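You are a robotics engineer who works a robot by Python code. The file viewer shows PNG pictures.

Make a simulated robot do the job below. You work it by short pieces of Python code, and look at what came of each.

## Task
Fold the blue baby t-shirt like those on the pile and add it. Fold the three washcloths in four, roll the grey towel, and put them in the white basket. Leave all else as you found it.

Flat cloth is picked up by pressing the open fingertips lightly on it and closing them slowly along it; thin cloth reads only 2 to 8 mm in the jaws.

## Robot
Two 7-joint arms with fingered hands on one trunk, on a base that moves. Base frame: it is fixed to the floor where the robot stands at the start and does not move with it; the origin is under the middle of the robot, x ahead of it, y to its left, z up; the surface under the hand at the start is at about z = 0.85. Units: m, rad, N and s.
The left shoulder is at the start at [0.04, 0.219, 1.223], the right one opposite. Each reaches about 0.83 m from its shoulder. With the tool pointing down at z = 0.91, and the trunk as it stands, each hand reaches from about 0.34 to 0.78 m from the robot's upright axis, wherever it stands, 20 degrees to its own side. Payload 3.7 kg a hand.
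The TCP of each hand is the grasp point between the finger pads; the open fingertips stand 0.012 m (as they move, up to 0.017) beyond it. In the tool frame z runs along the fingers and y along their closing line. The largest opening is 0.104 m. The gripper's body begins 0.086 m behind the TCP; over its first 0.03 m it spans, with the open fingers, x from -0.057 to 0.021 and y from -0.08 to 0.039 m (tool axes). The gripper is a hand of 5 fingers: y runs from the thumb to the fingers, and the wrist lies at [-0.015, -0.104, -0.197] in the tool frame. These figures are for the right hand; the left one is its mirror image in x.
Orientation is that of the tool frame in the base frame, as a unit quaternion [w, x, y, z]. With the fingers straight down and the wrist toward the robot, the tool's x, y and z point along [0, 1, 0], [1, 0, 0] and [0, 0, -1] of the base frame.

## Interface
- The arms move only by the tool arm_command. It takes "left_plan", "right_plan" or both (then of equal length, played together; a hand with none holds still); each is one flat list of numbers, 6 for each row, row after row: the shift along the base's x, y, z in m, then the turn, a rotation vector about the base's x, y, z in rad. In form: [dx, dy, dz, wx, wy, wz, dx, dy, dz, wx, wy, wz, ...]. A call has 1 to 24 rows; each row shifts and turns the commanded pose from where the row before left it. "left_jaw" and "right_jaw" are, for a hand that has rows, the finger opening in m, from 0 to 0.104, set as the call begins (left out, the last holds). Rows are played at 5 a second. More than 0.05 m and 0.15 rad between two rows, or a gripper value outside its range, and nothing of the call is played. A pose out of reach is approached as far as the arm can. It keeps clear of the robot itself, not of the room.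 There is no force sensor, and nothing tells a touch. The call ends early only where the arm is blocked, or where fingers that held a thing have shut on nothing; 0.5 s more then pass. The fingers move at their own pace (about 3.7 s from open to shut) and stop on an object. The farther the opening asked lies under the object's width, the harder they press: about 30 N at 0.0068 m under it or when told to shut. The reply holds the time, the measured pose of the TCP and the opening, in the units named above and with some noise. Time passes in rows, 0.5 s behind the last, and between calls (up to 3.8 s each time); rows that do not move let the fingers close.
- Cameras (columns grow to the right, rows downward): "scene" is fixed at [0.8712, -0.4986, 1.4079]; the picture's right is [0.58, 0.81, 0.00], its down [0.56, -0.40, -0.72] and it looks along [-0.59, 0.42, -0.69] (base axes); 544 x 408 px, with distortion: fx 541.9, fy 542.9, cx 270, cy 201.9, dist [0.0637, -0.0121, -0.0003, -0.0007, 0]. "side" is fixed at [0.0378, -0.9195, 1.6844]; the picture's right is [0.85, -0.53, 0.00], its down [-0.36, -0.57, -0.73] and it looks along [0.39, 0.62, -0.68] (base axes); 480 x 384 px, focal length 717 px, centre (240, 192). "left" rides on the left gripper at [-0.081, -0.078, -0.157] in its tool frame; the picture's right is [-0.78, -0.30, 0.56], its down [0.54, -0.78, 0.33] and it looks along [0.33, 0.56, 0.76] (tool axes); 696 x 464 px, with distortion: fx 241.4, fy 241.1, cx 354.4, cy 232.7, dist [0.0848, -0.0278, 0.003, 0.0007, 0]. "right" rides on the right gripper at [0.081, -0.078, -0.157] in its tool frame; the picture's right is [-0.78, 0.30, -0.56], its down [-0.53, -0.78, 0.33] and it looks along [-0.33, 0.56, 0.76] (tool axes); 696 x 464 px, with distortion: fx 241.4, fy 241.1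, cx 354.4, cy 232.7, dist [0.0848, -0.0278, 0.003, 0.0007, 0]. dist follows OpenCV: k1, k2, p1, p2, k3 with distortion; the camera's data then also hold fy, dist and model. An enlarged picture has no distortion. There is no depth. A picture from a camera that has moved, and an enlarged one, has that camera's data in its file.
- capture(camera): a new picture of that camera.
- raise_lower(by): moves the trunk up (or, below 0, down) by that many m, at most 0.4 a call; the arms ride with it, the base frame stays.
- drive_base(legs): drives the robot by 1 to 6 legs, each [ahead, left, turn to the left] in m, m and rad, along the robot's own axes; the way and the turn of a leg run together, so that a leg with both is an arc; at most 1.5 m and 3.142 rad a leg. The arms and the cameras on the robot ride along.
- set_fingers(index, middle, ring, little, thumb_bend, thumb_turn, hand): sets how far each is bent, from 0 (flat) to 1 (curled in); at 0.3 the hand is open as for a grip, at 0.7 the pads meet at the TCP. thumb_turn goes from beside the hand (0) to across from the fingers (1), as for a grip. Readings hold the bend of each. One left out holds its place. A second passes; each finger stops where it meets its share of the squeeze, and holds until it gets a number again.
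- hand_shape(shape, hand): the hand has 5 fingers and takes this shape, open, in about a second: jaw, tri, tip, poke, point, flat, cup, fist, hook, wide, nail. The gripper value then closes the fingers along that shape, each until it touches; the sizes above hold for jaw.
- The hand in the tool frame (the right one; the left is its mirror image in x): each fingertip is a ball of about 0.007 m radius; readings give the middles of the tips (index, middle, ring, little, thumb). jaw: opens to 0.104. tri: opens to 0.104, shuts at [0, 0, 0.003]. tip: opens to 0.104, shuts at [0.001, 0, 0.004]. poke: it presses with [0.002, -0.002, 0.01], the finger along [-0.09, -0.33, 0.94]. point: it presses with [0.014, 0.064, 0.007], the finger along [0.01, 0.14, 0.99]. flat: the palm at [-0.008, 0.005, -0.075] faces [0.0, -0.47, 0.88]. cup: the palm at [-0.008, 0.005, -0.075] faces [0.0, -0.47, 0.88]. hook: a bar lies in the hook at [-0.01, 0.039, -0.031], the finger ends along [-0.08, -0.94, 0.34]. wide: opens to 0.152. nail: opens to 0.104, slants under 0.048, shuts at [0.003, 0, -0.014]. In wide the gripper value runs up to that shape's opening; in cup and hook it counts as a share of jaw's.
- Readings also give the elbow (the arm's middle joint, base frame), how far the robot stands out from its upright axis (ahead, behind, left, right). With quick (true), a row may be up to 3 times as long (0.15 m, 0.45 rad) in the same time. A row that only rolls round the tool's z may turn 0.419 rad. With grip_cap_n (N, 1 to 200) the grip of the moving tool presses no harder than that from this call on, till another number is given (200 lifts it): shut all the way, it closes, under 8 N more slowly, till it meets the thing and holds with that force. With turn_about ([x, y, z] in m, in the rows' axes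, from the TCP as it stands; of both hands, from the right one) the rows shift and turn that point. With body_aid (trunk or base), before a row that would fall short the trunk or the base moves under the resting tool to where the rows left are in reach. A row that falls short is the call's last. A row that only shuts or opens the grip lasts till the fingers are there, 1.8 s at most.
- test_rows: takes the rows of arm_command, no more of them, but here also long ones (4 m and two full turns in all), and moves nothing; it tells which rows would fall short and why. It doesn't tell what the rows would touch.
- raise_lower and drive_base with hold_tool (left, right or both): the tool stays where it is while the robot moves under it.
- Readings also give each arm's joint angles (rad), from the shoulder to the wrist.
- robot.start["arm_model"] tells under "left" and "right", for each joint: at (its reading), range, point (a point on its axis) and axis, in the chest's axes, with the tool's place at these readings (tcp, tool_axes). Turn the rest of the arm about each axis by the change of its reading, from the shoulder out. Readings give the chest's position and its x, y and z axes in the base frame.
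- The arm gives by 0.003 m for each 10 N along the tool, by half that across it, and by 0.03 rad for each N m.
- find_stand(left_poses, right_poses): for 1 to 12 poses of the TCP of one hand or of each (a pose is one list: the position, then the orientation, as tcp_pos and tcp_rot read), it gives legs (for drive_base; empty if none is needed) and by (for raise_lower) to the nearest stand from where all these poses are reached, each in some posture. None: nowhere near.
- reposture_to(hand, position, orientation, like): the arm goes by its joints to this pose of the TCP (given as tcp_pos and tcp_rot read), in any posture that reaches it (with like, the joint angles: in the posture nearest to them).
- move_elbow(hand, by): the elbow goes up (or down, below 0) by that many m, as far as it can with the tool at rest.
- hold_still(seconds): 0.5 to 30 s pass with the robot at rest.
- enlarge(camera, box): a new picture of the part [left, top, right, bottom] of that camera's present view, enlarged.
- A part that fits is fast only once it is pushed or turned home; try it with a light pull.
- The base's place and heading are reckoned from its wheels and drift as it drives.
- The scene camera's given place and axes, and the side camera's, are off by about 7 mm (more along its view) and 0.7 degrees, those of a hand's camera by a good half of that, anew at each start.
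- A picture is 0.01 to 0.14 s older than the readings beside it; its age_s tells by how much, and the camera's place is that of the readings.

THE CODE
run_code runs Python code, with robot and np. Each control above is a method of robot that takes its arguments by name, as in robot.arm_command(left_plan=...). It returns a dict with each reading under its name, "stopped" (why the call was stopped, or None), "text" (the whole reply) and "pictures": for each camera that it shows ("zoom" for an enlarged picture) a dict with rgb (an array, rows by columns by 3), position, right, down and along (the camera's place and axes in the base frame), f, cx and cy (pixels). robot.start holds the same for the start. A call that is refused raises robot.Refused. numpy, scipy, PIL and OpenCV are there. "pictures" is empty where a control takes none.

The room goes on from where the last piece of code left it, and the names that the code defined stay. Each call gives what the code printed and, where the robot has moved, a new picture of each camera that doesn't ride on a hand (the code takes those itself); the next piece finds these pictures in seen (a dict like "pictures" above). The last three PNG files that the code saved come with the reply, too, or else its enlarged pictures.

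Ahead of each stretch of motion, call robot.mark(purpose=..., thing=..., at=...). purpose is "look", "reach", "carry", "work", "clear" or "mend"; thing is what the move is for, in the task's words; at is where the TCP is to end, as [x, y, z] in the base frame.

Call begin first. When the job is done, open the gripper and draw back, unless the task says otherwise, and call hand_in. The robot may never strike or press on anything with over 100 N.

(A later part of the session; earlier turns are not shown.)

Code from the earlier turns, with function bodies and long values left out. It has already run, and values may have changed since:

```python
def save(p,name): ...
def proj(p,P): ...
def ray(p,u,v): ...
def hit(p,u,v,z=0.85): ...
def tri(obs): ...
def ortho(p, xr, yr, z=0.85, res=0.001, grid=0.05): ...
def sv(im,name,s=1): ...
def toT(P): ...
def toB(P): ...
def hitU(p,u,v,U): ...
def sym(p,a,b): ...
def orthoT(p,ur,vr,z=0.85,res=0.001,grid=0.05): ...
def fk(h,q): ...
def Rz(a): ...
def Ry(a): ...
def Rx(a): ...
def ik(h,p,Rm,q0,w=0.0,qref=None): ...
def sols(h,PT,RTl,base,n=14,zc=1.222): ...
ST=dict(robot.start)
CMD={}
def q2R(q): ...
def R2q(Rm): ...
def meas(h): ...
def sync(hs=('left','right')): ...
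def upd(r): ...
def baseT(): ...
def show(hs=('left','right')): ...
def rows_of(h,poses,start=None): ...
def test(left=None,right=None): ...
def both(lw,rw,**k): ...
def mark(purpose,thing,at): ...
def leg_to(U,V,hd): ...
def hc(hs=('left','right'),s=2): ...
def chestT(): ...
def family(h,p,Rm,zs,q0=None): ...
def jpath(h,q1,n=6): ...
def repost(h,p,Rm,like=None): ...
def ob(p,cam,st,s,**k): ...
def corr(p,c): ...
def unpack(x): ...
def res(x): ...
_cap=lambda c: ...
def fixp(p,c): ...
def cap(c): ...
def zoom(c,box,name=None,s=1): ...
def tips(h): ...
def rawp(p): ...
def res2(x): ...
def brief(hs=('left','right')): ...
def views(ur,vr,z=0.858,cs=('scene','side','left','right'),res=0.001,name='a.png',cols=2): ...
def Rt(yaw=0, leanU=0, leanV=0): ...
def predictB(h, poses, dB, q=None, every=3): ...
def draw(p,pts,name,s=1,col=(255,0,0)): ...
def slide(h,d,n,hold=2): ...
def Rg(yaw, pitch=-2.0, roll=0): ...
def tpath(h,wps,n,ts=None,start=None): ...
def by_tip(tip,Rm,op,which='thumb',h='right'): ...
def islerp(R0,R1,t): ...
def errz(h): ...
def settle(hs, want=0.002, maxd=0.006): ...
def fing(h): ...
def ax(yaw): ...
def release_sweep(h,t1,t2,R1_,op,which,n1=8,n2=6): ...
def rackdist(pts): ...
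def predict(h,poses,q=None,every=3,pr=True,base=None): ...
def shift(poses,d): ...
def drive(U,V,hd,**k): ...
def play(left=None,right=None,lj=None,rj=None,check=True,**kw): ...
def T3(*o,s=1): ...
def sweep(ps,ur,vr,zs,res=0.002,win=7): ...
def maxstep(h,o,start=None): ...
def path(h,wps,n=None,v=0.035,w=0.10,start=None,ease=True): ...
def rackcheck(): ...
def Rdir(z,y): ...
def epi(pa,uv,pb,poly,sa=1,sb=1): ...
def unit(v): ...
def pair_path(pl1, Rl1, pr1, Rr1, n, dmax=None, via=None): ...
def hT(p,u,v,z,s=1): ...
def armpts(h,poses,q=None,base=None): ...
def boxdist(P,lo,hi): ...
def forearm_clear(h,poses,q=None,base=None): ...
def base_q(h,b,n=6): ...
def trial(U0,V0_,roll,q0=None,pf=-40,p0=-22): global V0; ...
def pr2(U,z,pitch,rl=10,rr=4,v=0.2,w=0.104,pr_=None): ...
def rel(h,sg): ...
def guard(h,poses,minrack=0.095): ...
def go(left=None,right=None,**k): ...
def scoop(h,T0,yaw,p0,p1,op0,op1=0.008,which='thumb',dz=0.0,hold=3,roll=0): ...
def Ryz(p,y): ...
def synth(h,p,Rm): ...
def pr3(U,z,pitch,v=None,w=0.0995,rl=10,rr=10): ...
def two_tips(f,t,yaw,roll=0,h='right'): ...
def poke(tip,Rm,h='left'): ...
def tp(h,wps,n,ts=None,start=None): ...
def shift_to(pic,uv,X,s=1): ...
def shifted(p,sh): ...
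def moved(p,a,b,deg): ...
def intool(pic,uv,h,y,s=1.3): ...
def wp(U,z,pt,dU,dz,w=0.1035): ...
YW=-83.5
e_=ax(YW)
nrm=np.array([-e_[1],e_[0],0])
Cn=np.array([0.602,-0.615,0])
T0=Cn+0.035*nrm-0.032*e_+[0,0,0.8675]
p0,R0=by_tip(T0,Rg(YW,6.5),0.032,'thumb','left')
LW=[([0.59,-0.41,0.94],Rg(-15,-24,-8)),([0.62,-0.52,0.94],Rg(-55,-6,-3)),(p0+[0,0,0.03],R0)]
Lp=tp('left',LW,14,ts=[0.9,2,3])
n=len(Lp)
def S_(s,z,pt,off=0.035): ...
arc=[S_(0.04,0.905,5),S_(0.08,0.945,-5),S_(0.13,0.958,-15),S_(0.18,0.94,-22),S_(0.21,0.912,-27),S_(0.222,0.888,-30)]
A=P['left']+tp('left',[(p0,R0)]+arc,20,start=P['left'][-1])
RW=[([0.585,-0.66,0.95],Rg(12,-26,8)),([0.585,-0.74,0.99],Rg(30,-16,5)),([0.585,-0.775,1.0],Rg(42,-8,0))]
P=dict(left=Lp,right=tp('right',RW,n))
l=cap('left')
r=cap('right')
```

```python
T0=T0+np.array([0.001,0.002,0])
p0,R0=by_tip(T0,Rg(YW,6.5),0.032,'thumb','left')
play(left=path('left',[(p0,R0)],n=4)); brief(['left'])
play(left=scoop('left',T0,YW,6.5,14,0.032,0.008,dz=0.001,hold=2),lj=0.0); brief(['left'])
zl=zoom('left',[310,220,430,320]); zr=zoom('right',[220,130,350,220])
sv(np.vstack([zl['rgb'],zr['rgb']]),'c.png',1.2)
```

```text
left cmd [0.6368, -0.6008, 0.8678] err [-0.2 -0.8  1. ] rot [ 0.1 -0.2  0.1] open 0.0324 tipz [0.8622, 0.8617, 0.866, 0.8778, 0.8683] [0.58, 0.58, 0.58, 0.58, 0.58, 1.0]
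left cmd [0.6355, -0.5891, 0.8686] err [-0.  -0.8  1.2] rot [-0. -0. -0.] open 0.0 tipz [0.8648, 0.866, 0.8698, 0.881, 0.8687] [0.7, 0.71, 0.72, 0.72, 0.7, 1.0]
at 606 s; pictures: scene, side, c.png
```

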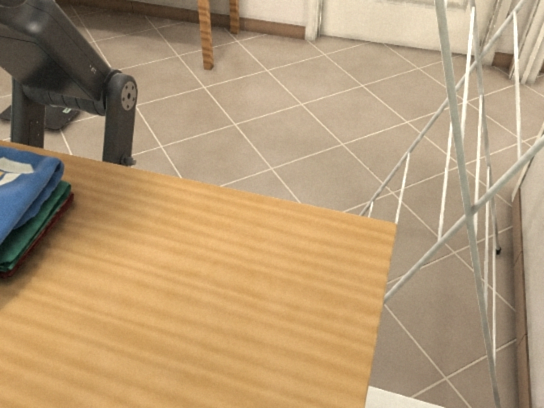

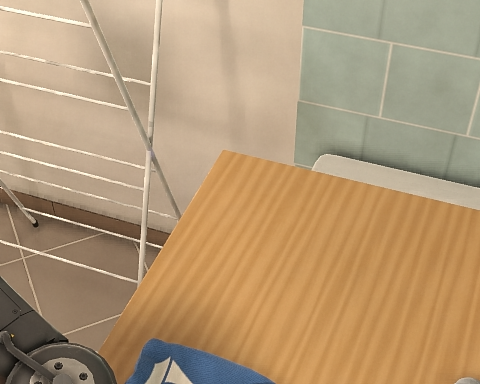

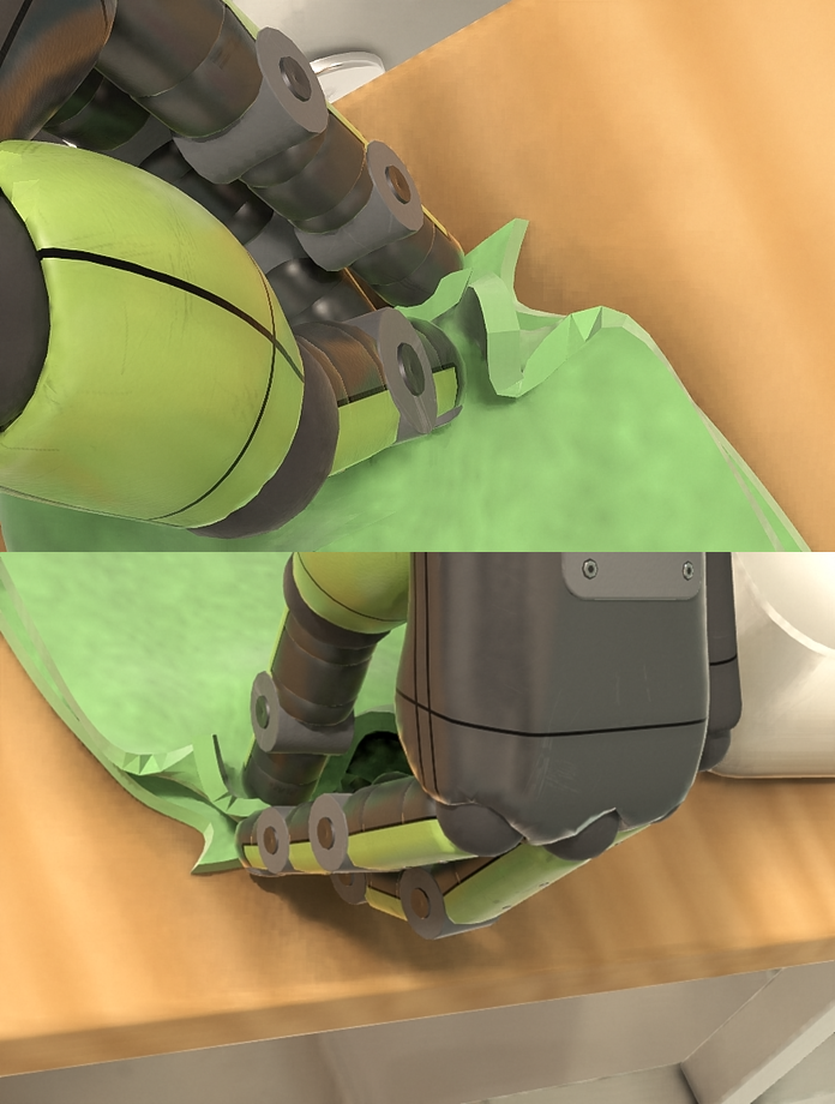

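```python
Cn=np.array([0.603,-0.611,0])
mark('work','green washcloth',S_(0.222,0.888,-30)[0])
go(left=tp('left',[S_(0.034,0.888,10),S_(0.048,0.912,4)],4)); brief(['left'])
zl=zoom('left',[300,200,460,360]); zr=zoom('right',[180,70,360,220])
sv(np.vstack([zl['rgb'],zr['rgb']]),'c.png',1.2)
```

```text
left rack 0.518 pile 0.216 board 0.238 end elb [ 0.51 -0.21  1.14] q [ 1.32  0.03 -1.55  1.21  1.51 -0.94 -0.34]
left cmd [0.6323, -0.5593, 0.912] err [-0.1 -0.4  0.4] rot [-0.   0.1  0.1] open 0.0 tipz [0.9066, 0.9088, 0.9122, 0.9242, 0.91] [0.68, 0.71, 0.72, 0.72, 0.7, 1.0]
at 607 s; pictures: scene, side, c.png
```

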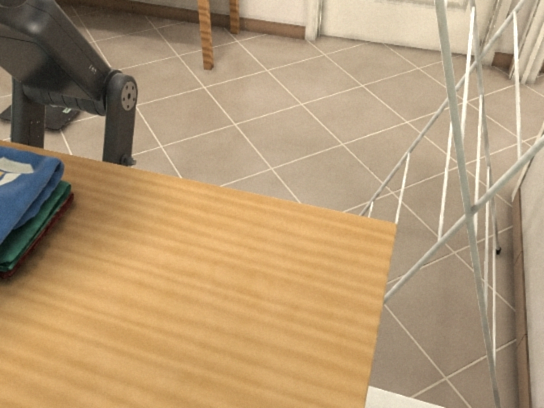

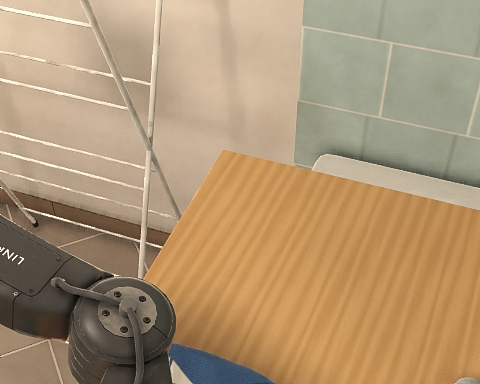

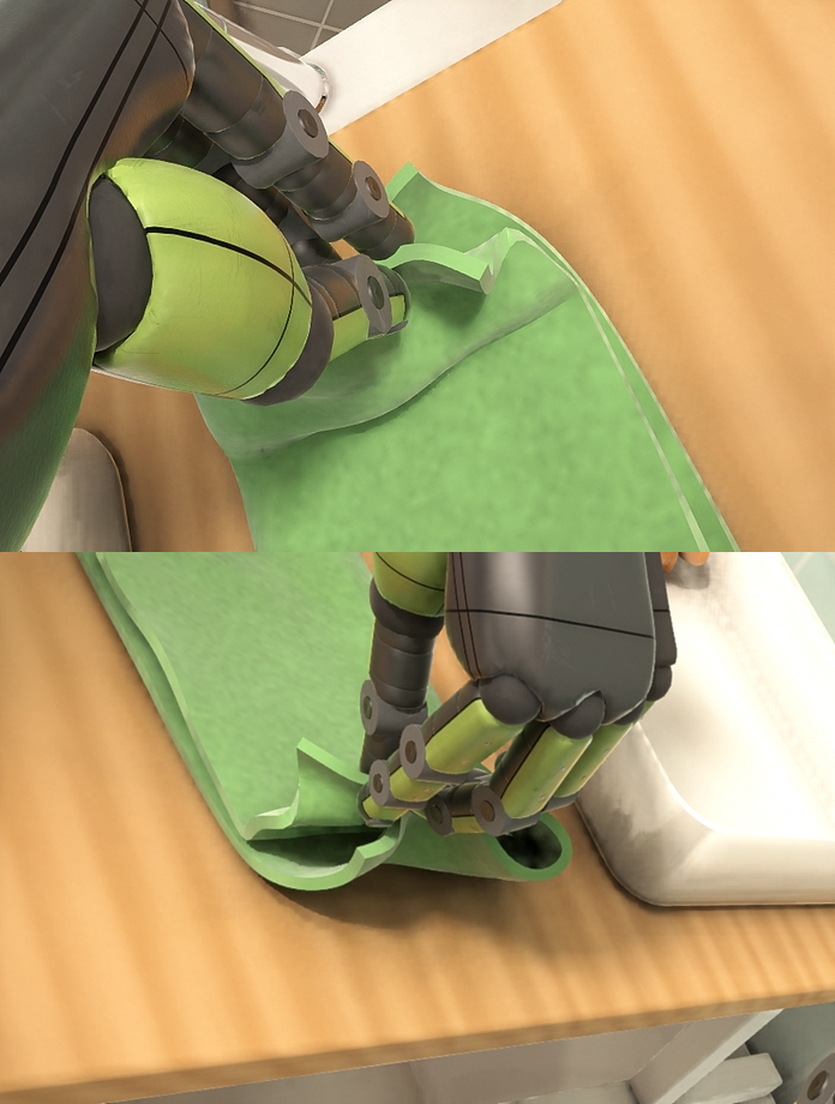

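```python
go(left=tp('left',[S_(0.08,0.95,-5),S_(0.13,0.966,-15),S_(0.18,0.948,-22),S_(0.208,0.92,-26)],11)); brief(['left'])
l=cap('left');r=cap('right')
zl=zoom('left',[300,180,520,420]); zr=zoom('right',[120,0,340,180])
sv(np.vstack([zl['rgb'],zr['rgb']]),'c.png',1.2)
sv(np.hstack([orthoT(l,(0.5,0.8),(-0.62,-0.28),z=0.862),orthoT(r,(0.5,0.8),(-0.62,-0.28),z=0.862)]),'a.png',1.4)
```

```text
left rack 0.473 pile 0.125 board 0.199 end elb [ 0.41 -0.01  1.07] q [ 0.9   0.69 -1.18  1.65  1.92 -0.72 -1.01]
left cmd [0.6142, -0.4004, 0.92] err [-0.6 -0.   0.9] rot [-0.1 -0.   0.1] open 0.0 tipz [0.9176, 0.919, 0.9203, 0.9326, 0.9147] [0.68, 0.72, 0.72, 0.72, 0.7, 1.0]
at 610 s; pictures: scene, side, c.png, a.png
```

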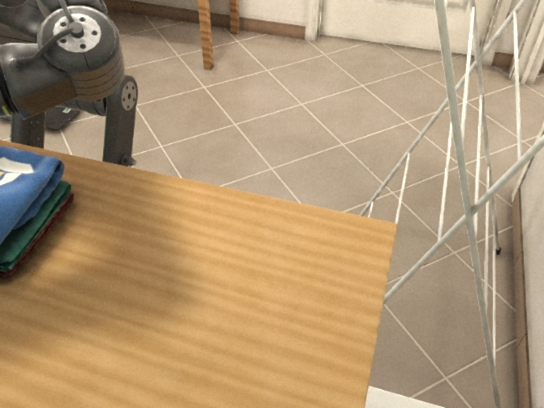

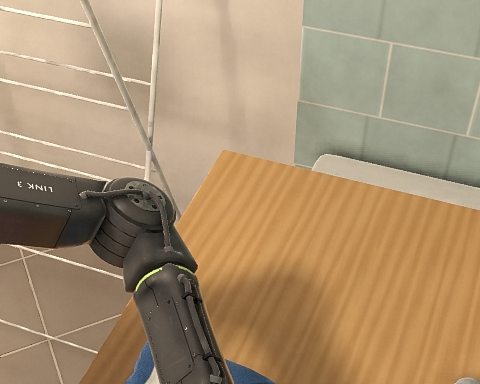

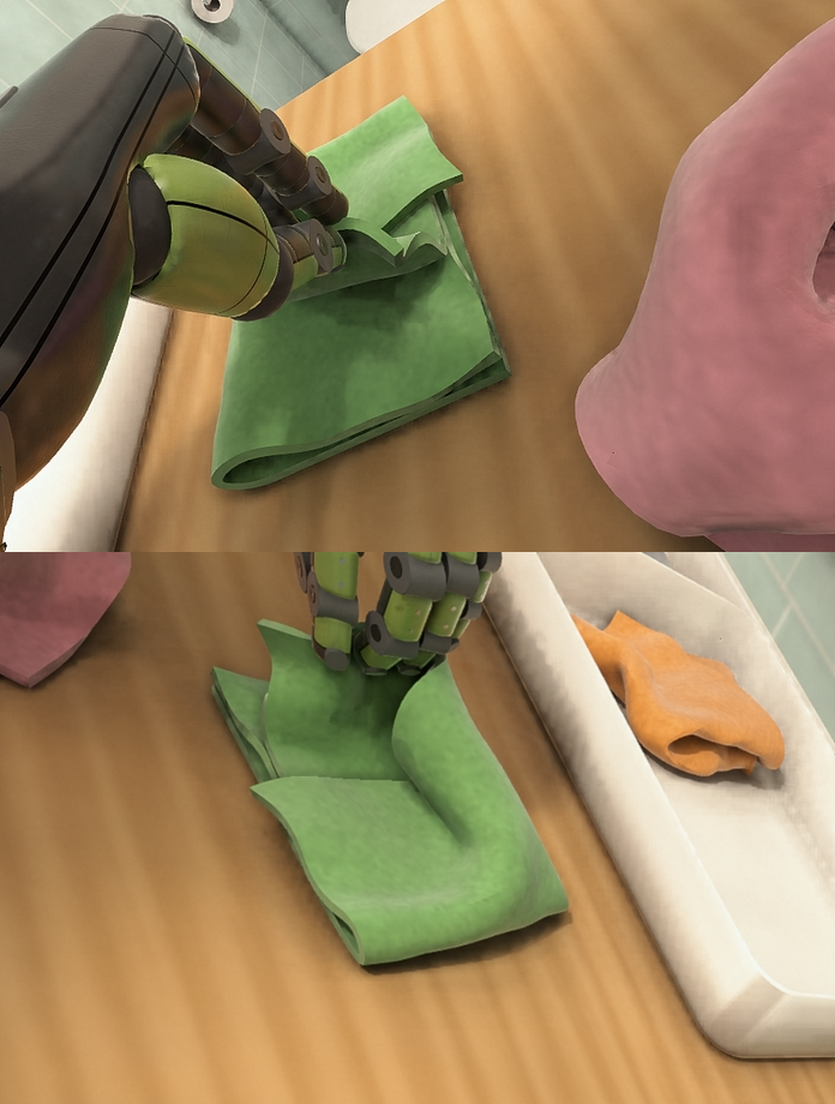

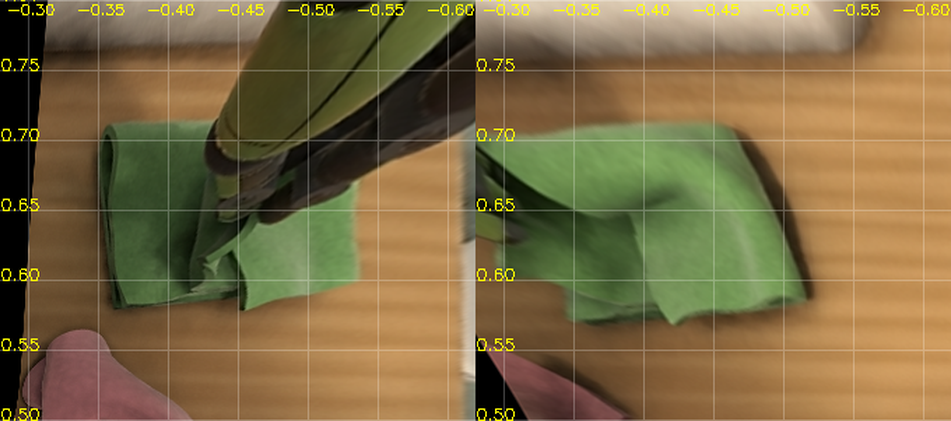

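```python
print(zl['rgb'].shape,zr['rgb'].shape)
tl=tips('left');print([(proj(zr,toB(x))*1.2).round() for x in tl])
C1=T3((zl,463,177),(zr,251,235),s=1.2)
C2=T3((zl,403,96),(zr,355,385),s=1.2)
C3=T3((zl,510,374),(zr,212,138),s=1.2)
C4=T3((zl,403,262),(zr,260,70),s=1.2)
a=zoom('left',[390,200,460,290]); b=zoom('right',[170,50,250,140])
sv(np.vstack([a['rgb'],b['rgb']]),'c.png',1.2)
```

```text
(460, 696, 3) (460, 696, 3)
[array([362., 125.]), array([399., 124.]), array([431., 128.]), array([465., 106.]), array([365., 115.])]
[ 0.569 -0.435  0.875] [0.0046, 0.0046]
[ 0.588 -0.511  0.874] [0.0054, 0.0054]
[ 0.574 -0.36   0.862] [0.0053, 0.0053]
[ 0.583 -0.376  0.909] [0.0036, 0.0036]
at 610 s; pictures: c.png
```

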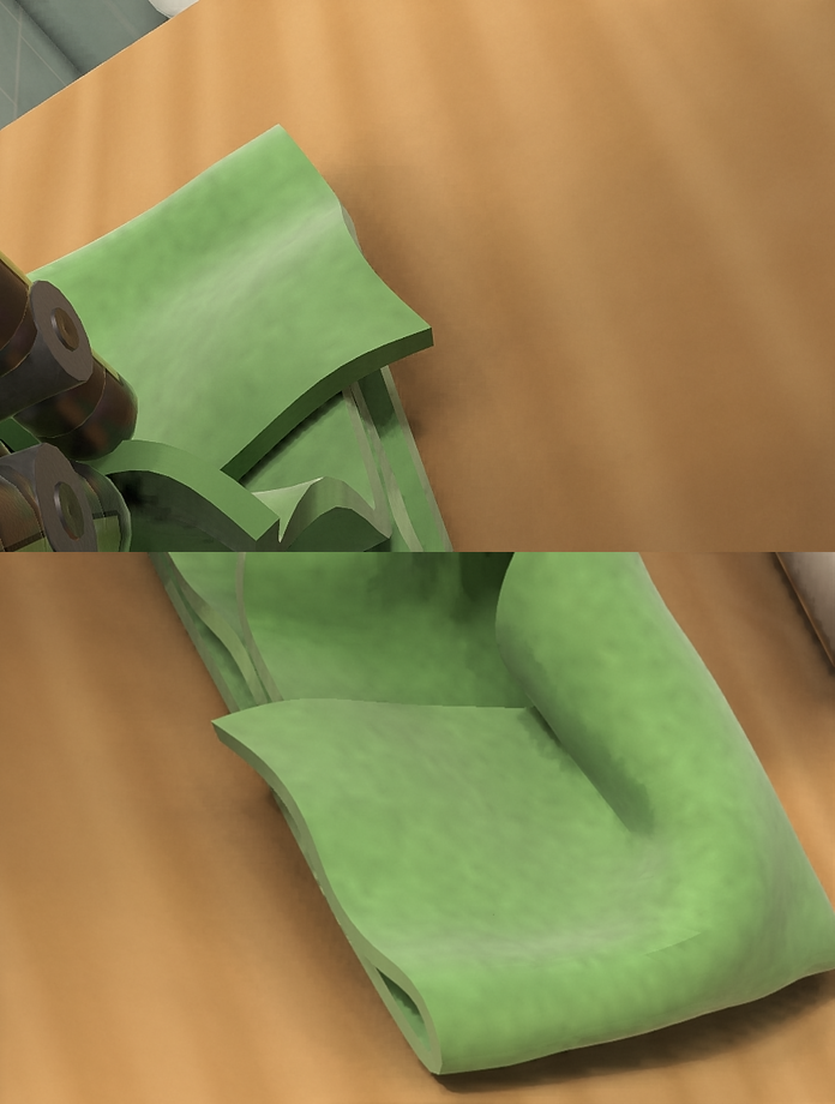

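```python
mark('mend','green washcloth',S_(0.0,0.89,8)[0])
go(left=tp('left',[S_(0.175,0.952,-20),S_(0.125,0.968,-12),S_(0.07,0.952,-3),S_(0.025,0.92,5),S_(0.002,0.897,9)],13)); brief(['left'])
l=cap('left');r=cap('right')
zl=zoom('left',[300,180,520,420]); zr=zoom('right',[140,20,360,240])
sv(np.vstack([zl['rgb'],zr['rgb']]),'c.png',1.2)
sv(np.hstack([orthoT(l,(0.5,0.8),(-0.68,-0.3),z=0.862),orthoT(r,(0.5,0.8),(-0.68,-0.3),z=0.862)]),'a.png',1.4)
```

```text
left rack 0.477 pile 0.139 board 0.213 end elb [ 0.5  -0.28  1.14] q [ 1.3  -0.21 -1.55  0.88  1.51 -1.01 -0.42]
left cmd [0.6375, -0.6051, 0.897] err [-0.4  0.   0.9] rot [-0.1 -0.3  0.1] open 0.0 tipz [0.8921, 0.894, 0.898, 0.9096, 0.8967] [0.68, 0.71, 0.72, 0.72, 0.7, 1.0]
at 613 s; pictures: scene, side, c.png, a.png
```

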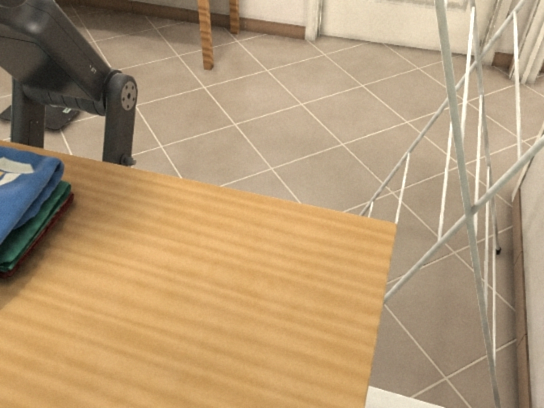

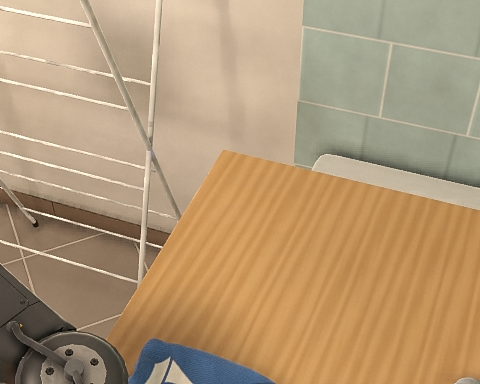

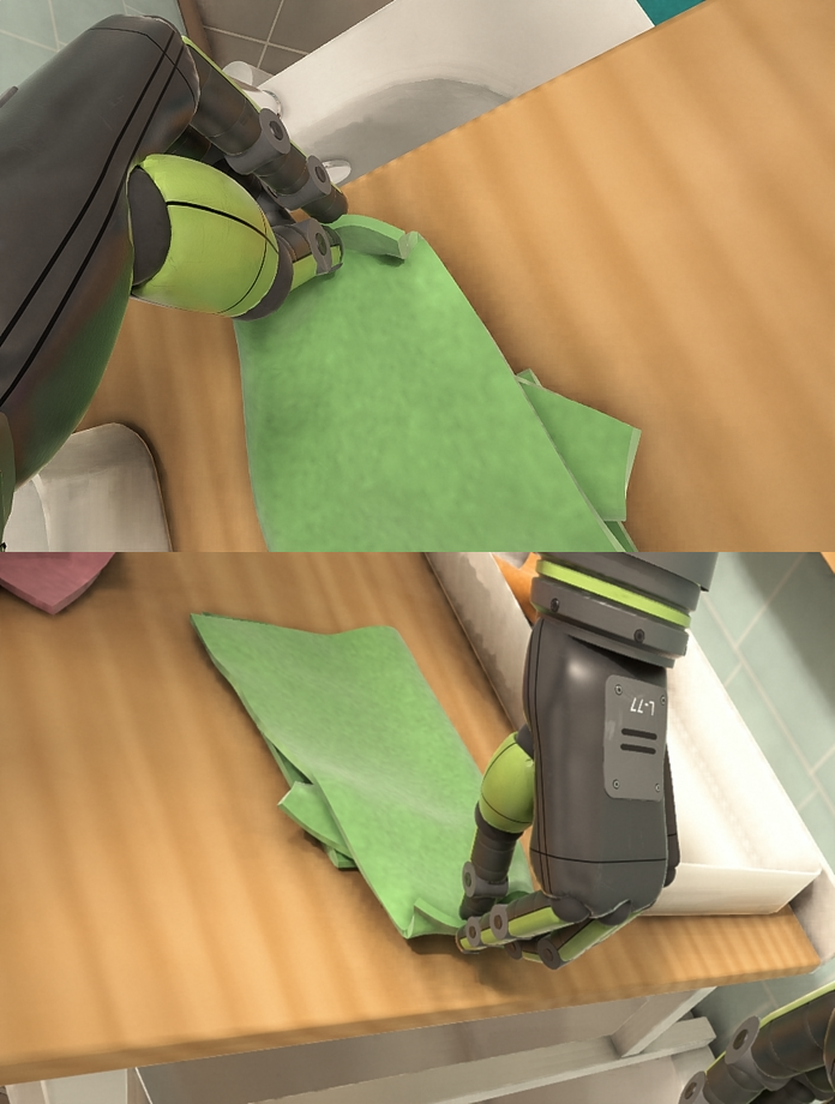

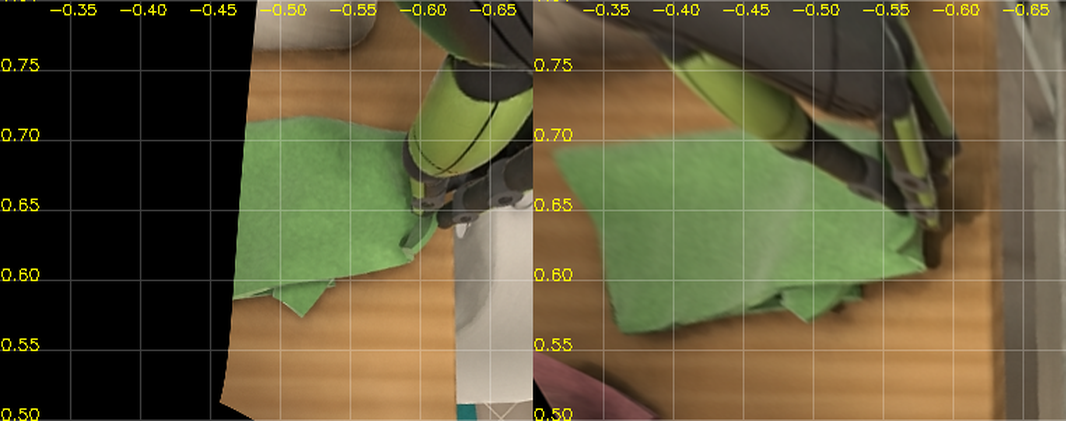

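```python
LW=[([0.652,-0.603,0.928],Rg(YW,6)),([0.678,-0.598,0.946],Rg(YW,3))]
RW=[([0.555,-0.70,0.965],Rg(22,-18,0)),([0.545,-0.60,0.935],Rg(6,-24,0)),([0.555,-0.525,0.915],Rg(0,-25,0))]
Rp=tp('right',RW,12);Lp=tp('left',LW,6);Lp+=[Lp[-1]]*(len(Rp)-len(Lp))
mark('mend','green washcloth',RW[-1][0])
go(left=Lp,right=Rp,rj=0.02); brief()
l=cap('left');r=cap('right')
zl=zoom('left',[320,220,560,440]); zr=zoom('right',[220,180,420,380])
sv(np.vstack([zl['rgb'],zr['rgb']]),'c.png',1.2)
sv(np.hstack([orthoT(l,(0.5,0.8),(-0.68,-0.3),z=0.862),orthoT(r,(0.5,0.8),(-0.68,-0.3),z=0.862)]),'a.png',1.4)
```

```text
left rack 0.518 pile 0.233 board 0.263 end elb [ 0.5  -0.27  1.16] q [ 1.36 -0.17 -1.45  0.82  1.61 -1.03 -0.56]
right rack 0.928 pile 0.367 board 0.197 end elb [ 0.39 -0.83  1.06] q [ 0.87  0.74 -1.66  2.39 -0.27 -1.66  1.62]
Traceback (most recent call last):
  File "code246", line 5, in <module>
    go(left=Lp,right=Rp,rj=0.02); brief()
    ~~^^^^^^^^^^^^^^^^^^^^^^^^^^
  File "code123", line 10, in go
    return play(left=left,right=right,**k)
  File "code63", line 11, in play
    if not t.startswith('every row'): raise RuntimeError(t)
                                      ^^^^^^^^^^^^^^^^^^^^^
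RuntimeError: right hand would fall short: row 7 (row 7: joint 4 at its end (1 is at the shoulder); short by 0.011 m and 0.035 rad; another posture of the arm reaches the last pose; with body_aid the robot looks for a place from which the rows are in reach)
at 613 s; pictures: scene, side
```

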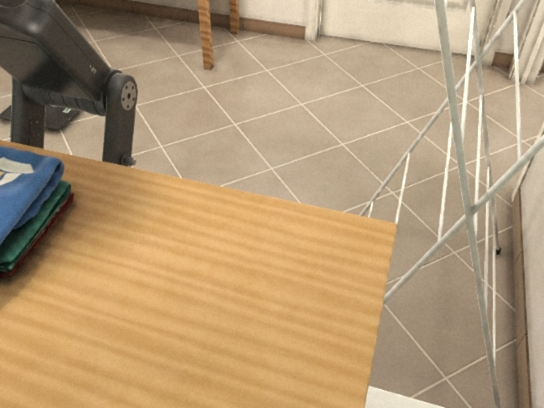

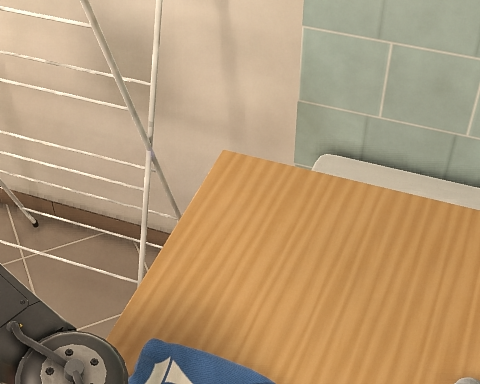

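```python
RW=[([0.57,-0.70,0.955],Rg(25,-12,0)),([0.56,-0.60,0.925],Rg(8,-17,0)),([0.562,-0.525,0.912],Rg(0,-20,0))]
Rp=tp('right',RW,12);Lp=tp('left',LW,5);Lp+=[Lp[-1]]*(len(Rp)-len(Lp))
go(left=Lp,right=Rp,rj=0.02); brief()
l=cap('left');r=cap('right')
zl=zoom('left',[320,220,560,440]); zr=zoom('right',[220,180,420,380])
sv(np.vstack([zl['rgb'],zr['rgb']]),'c.png',1.2)
sv(np.hstack([orthoT(l,(0.5,0.8),(-0.68,-0.3),z=0.862),orthoT(r,(0.5,0.8),(-0.68,-0.3),z=0.862)]),'a.png',1.4)
```

```text
left rack 0.518 pile 0.234 board 0.265 end elb [ 0.5  -0.27  1.16] q [ 1.36 -0.17 -1.45  0.82  1.61 -1.03 -0.56]
right rack 0.930 pile 0.368 board 0.199 end elb [ 0.36 -0.83  1.03] q [ 0.67  0.73 -1.36  2.36 -0.18 -1.6   1.4 ]
left cmd [0.678, -0.598, 0.946] err [-0.6 -0.2  1. ] rot [-0.   0.   0.1] open 0.0 tipz [0.9417, 0.9434, 0.9468, 0.9589, 0.9448] [0.68, 0.71, 0.72, 0.72, 0.7, 1.0]
right cmd [0.562, -0.525, 0.912] err [-0.6 -1.5  0.5] rot [ 0.4 -0.1  0.3] open 0.0183 tipz [0.9145, 0.9146, 0.9186, 0.9298, 0.9036] [0.62, 0.63, 0.62, 0.62, 0.63, 1.0]
at 616 s; pictures: scene, side, c.png, a.png
```

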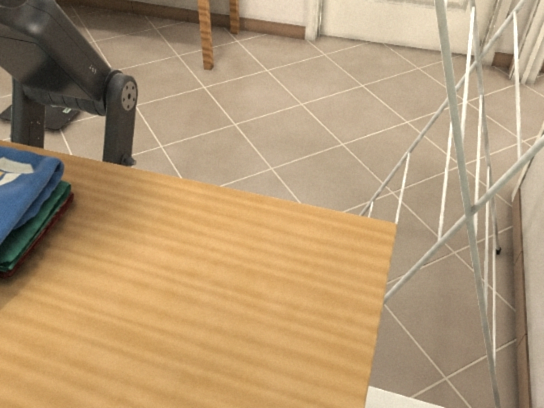

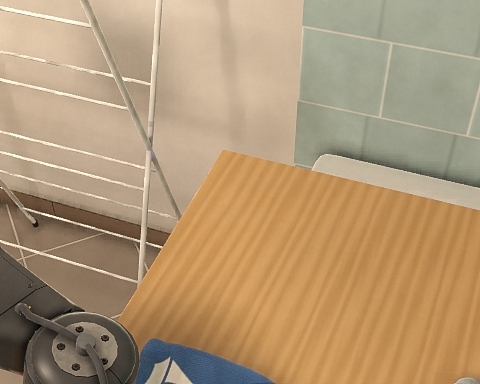

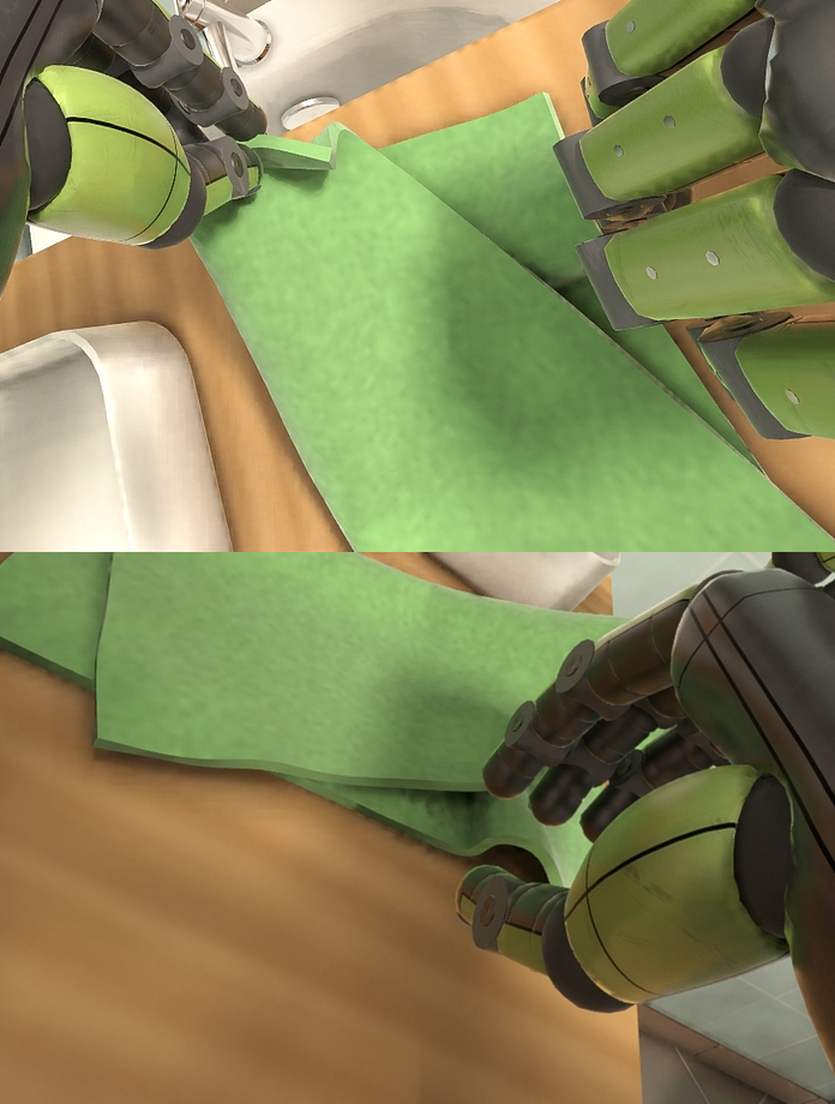

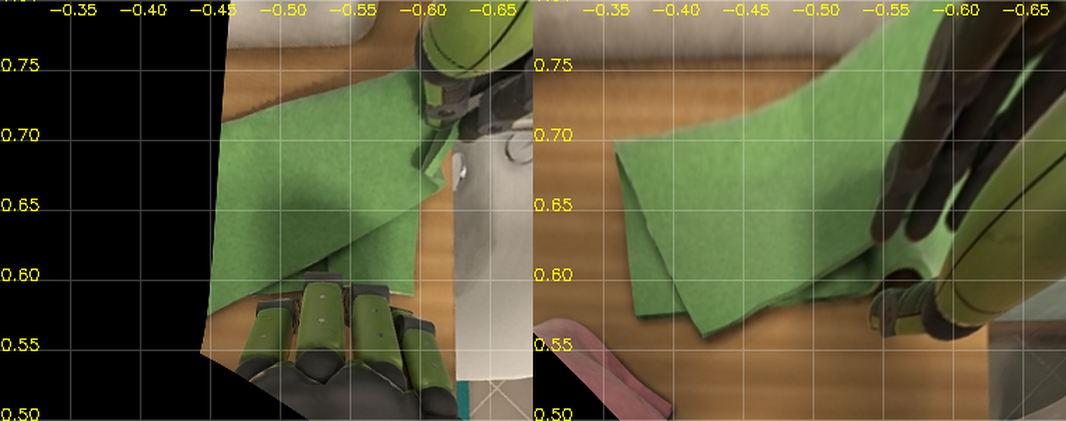

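```python
Rs=Rg(0,-22,0)
go(right=tp('right',[([0.585,-0.568,0.903],Rs),([0.607,-0.583,0.888],Rs),([0.609,-0.584,0.8745],Rs)],7),rj=0.0); brief(['right'])
zl=zoom('left',[320,220,560,440]); zr=zoom('right',[220,180,420,380])
sv(np.vstack([zl['rgb'],zr['rgb']]),'c.png',1.2)
```

```text
right rack 0.929 pile 0.382 board 0.165 end elb [ 0.34 -0.87  1.07] q [ 0.72  0.92 -1.42  2.2  -0.2  -1.27  1.54]
right cmd [0.609, -0.584, 0.8745] err [-0.6 -2.   0.1] rot [-0.1 -0.   0. ] open 0.0 tipz [0.8721, 0.8723, 0.875, 0.8863, 0.8735] [0.71, 0.71, 0.71, 0.71, 0.73, 1.0]
at 618 s; pictures: scene, side, c.png
```

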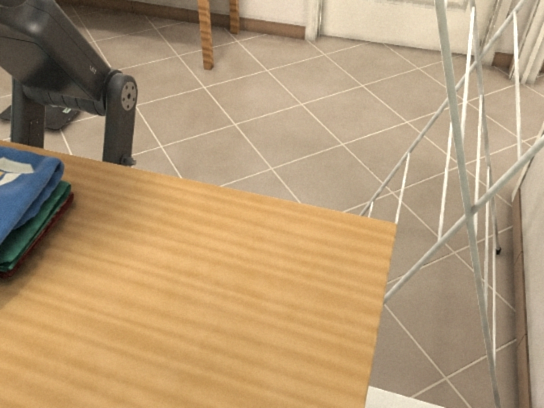

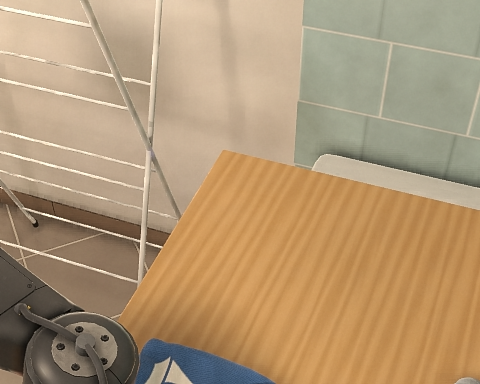

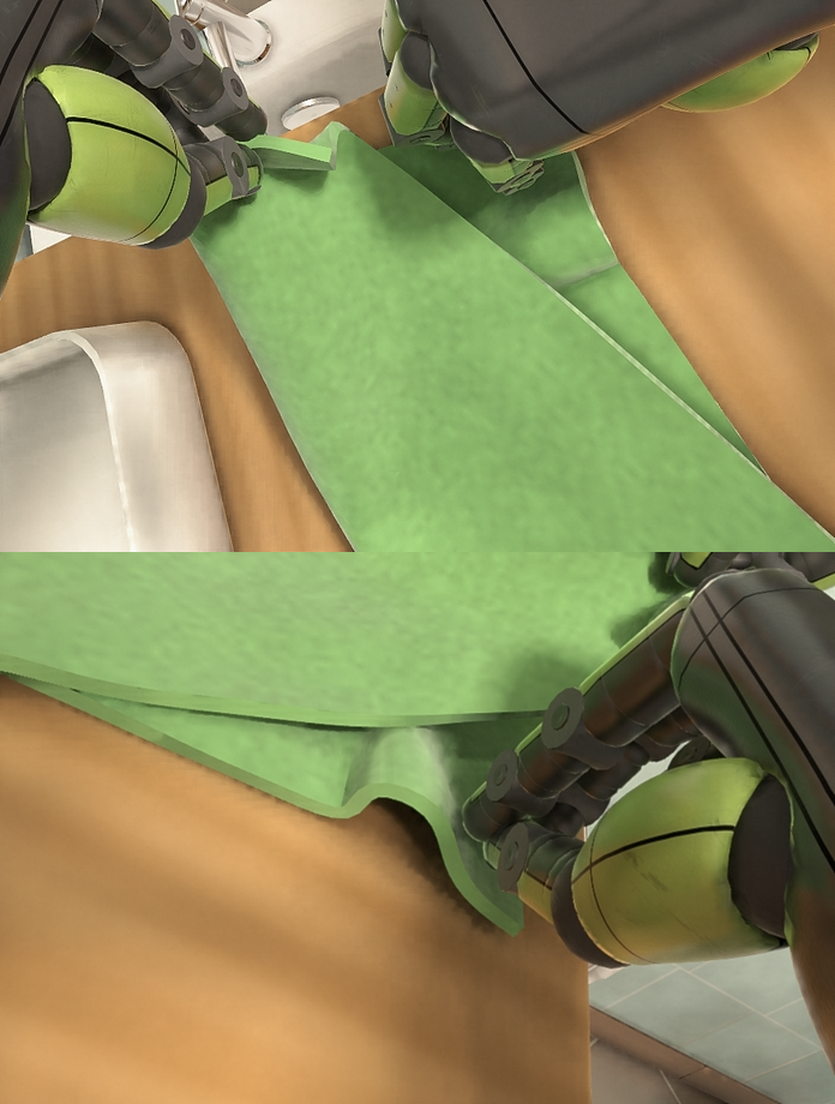

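```python
play(right=slide('right',[0,0,-0.005],1,1)); brief(['right'])
play(right=slide('right',[0.006,-0.038,0],5,0)); brief(['right'])
l=cap('left');r=cap('right')
sv(np.vstack([l['rgb'],r['rgb']]),'c.png',1.3)
sv(np.hstack([orthoT(l,(0.5,0.8),(-0.68,-0.3),z=0.862),orthoT(r,(0.5,0.8),(-0.68,-0.3),z=0.862)]),'a.png',1.4)
```

```text
right cmd [0.609, -0.584, 0.8695] err [-0.8 -1.2 -0. ] rot [ 0.1  0.1 -0.1] open 0.0 tipz [0.8666, 0.868, 0.8691, 0.8811, 0.8706] [0.71, 0.71, 0.72, 0.72, 0.75, 1.0]
right cmd [0.615, -0.622, 0.8695] err [-0.2 -1.9  0.2] rot [ 0.2  0.  -0.1] open 0.0 tipz [0.8665, 0.8682, 0.8693, 0.8812, 0.8705] [0.71, 0.7, 0.72, 0.72, 0.74, 1.0]
at 620 s; pictures: scene, side, c.png, a.png
```

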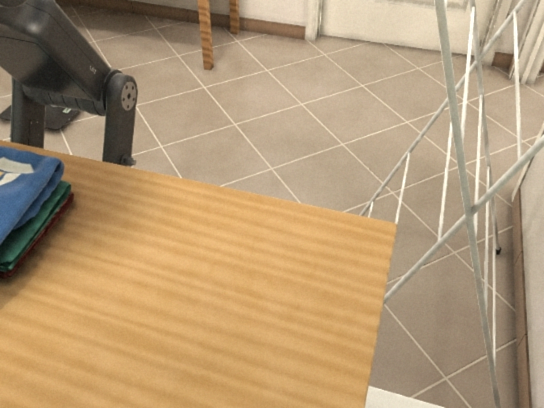

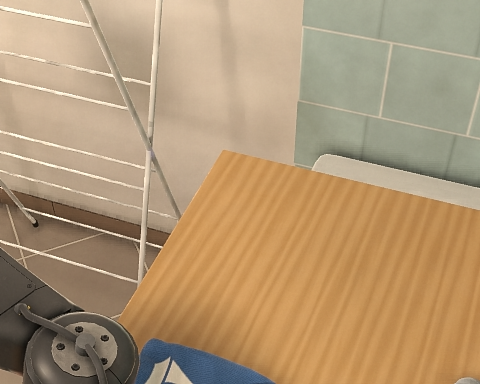

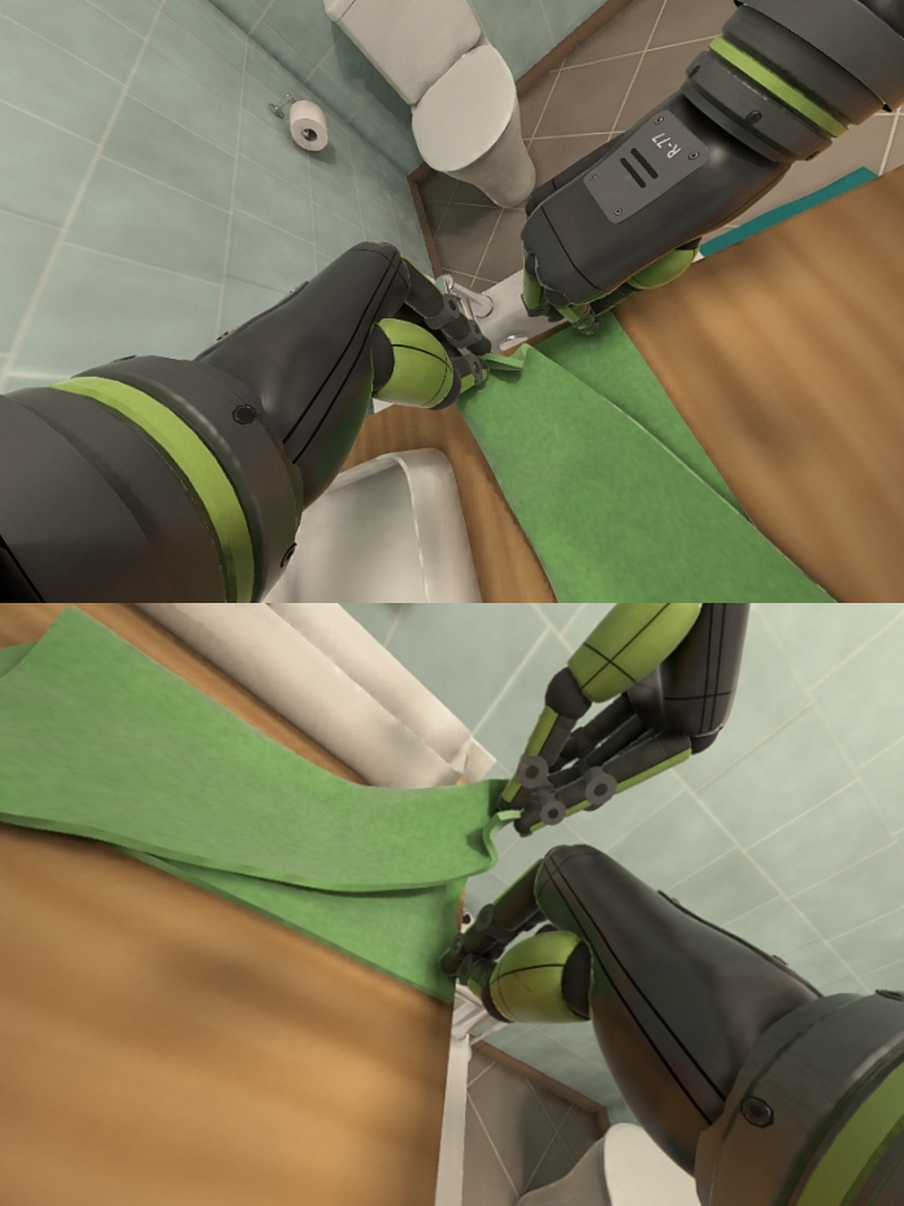

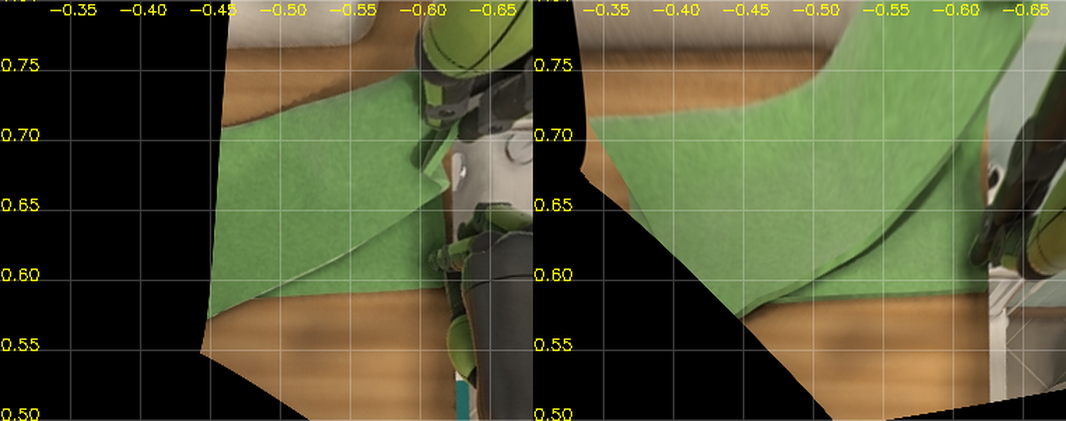

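```python
RW=[([0.607,-0.62,0.89],Rs),([0.565,-0.585,0.905],Rg(0,-20,0)),([0.545,-0.49,0.905],Rg(0,-20,0))]
LW=[([0.66,-0.60,0.935],Rg(YW,5)),([0.635,-0.606,0.905],Rg(YW-2,8)),([0.627,-0.609,0.885],Rg(YW-3,11))]
Rp=tp('right',RW,9);Lp=[CMD['left']]*4+tp('left',LW,8);Rp+=[Rp[-1]]*(len(Lp)-len(Rp))
go(left=Lp,right=Rp); brief()
l=cap('left');r=cap('right')
sv(np.vstack([l['rgb'],r['rgb']]),'c.png',1.3)
sv(np.hstack([orthoT(l,(0.5,0.8),(-0.68,-0.3),z=0.862),orthoT(r,(0.5,0.8),(-0.68,-0.3),z=0.862)]),'a.png',1.4)
```

```text
left rack 0.518 pile 0.232 board 0.246 end elb [ 0.49 -0.29  1.14] q [ 1.3  -0.25 -1.59  0.86  1.54 -1.02 -0.46]
right rack 0.896 pile 0.336 board 0.166 end elb [ 0.38 -0.8   1.02] q [ 0.69  0.6  -1.46  2.34 -0.24 -1.71  1.44]
left cmd [0.627, -0.609, 0.885] err [-0.7 -0.   0.7] rot [-0.1 -0.2  0.1] open 0.0 tipz [0.8797, 0.882, 0.8858, 0.8972, 0.8848] [0.67, 0.71, 0.72, 0.72, 0.7, 1.0]
right cmd [0.545, -0.49, 0.905] err [-0.6 -1.1  0.5] rot [0.  0.  0.2] open 0.0 tipz [0.9019, 0.9031, 0.9071, 0.9184, 0.9051] [0.7, 0.7, 0.71, 0.71, 0.73, 1.0]
at 625 s; pictures: scene, side, c.png, a.png
```

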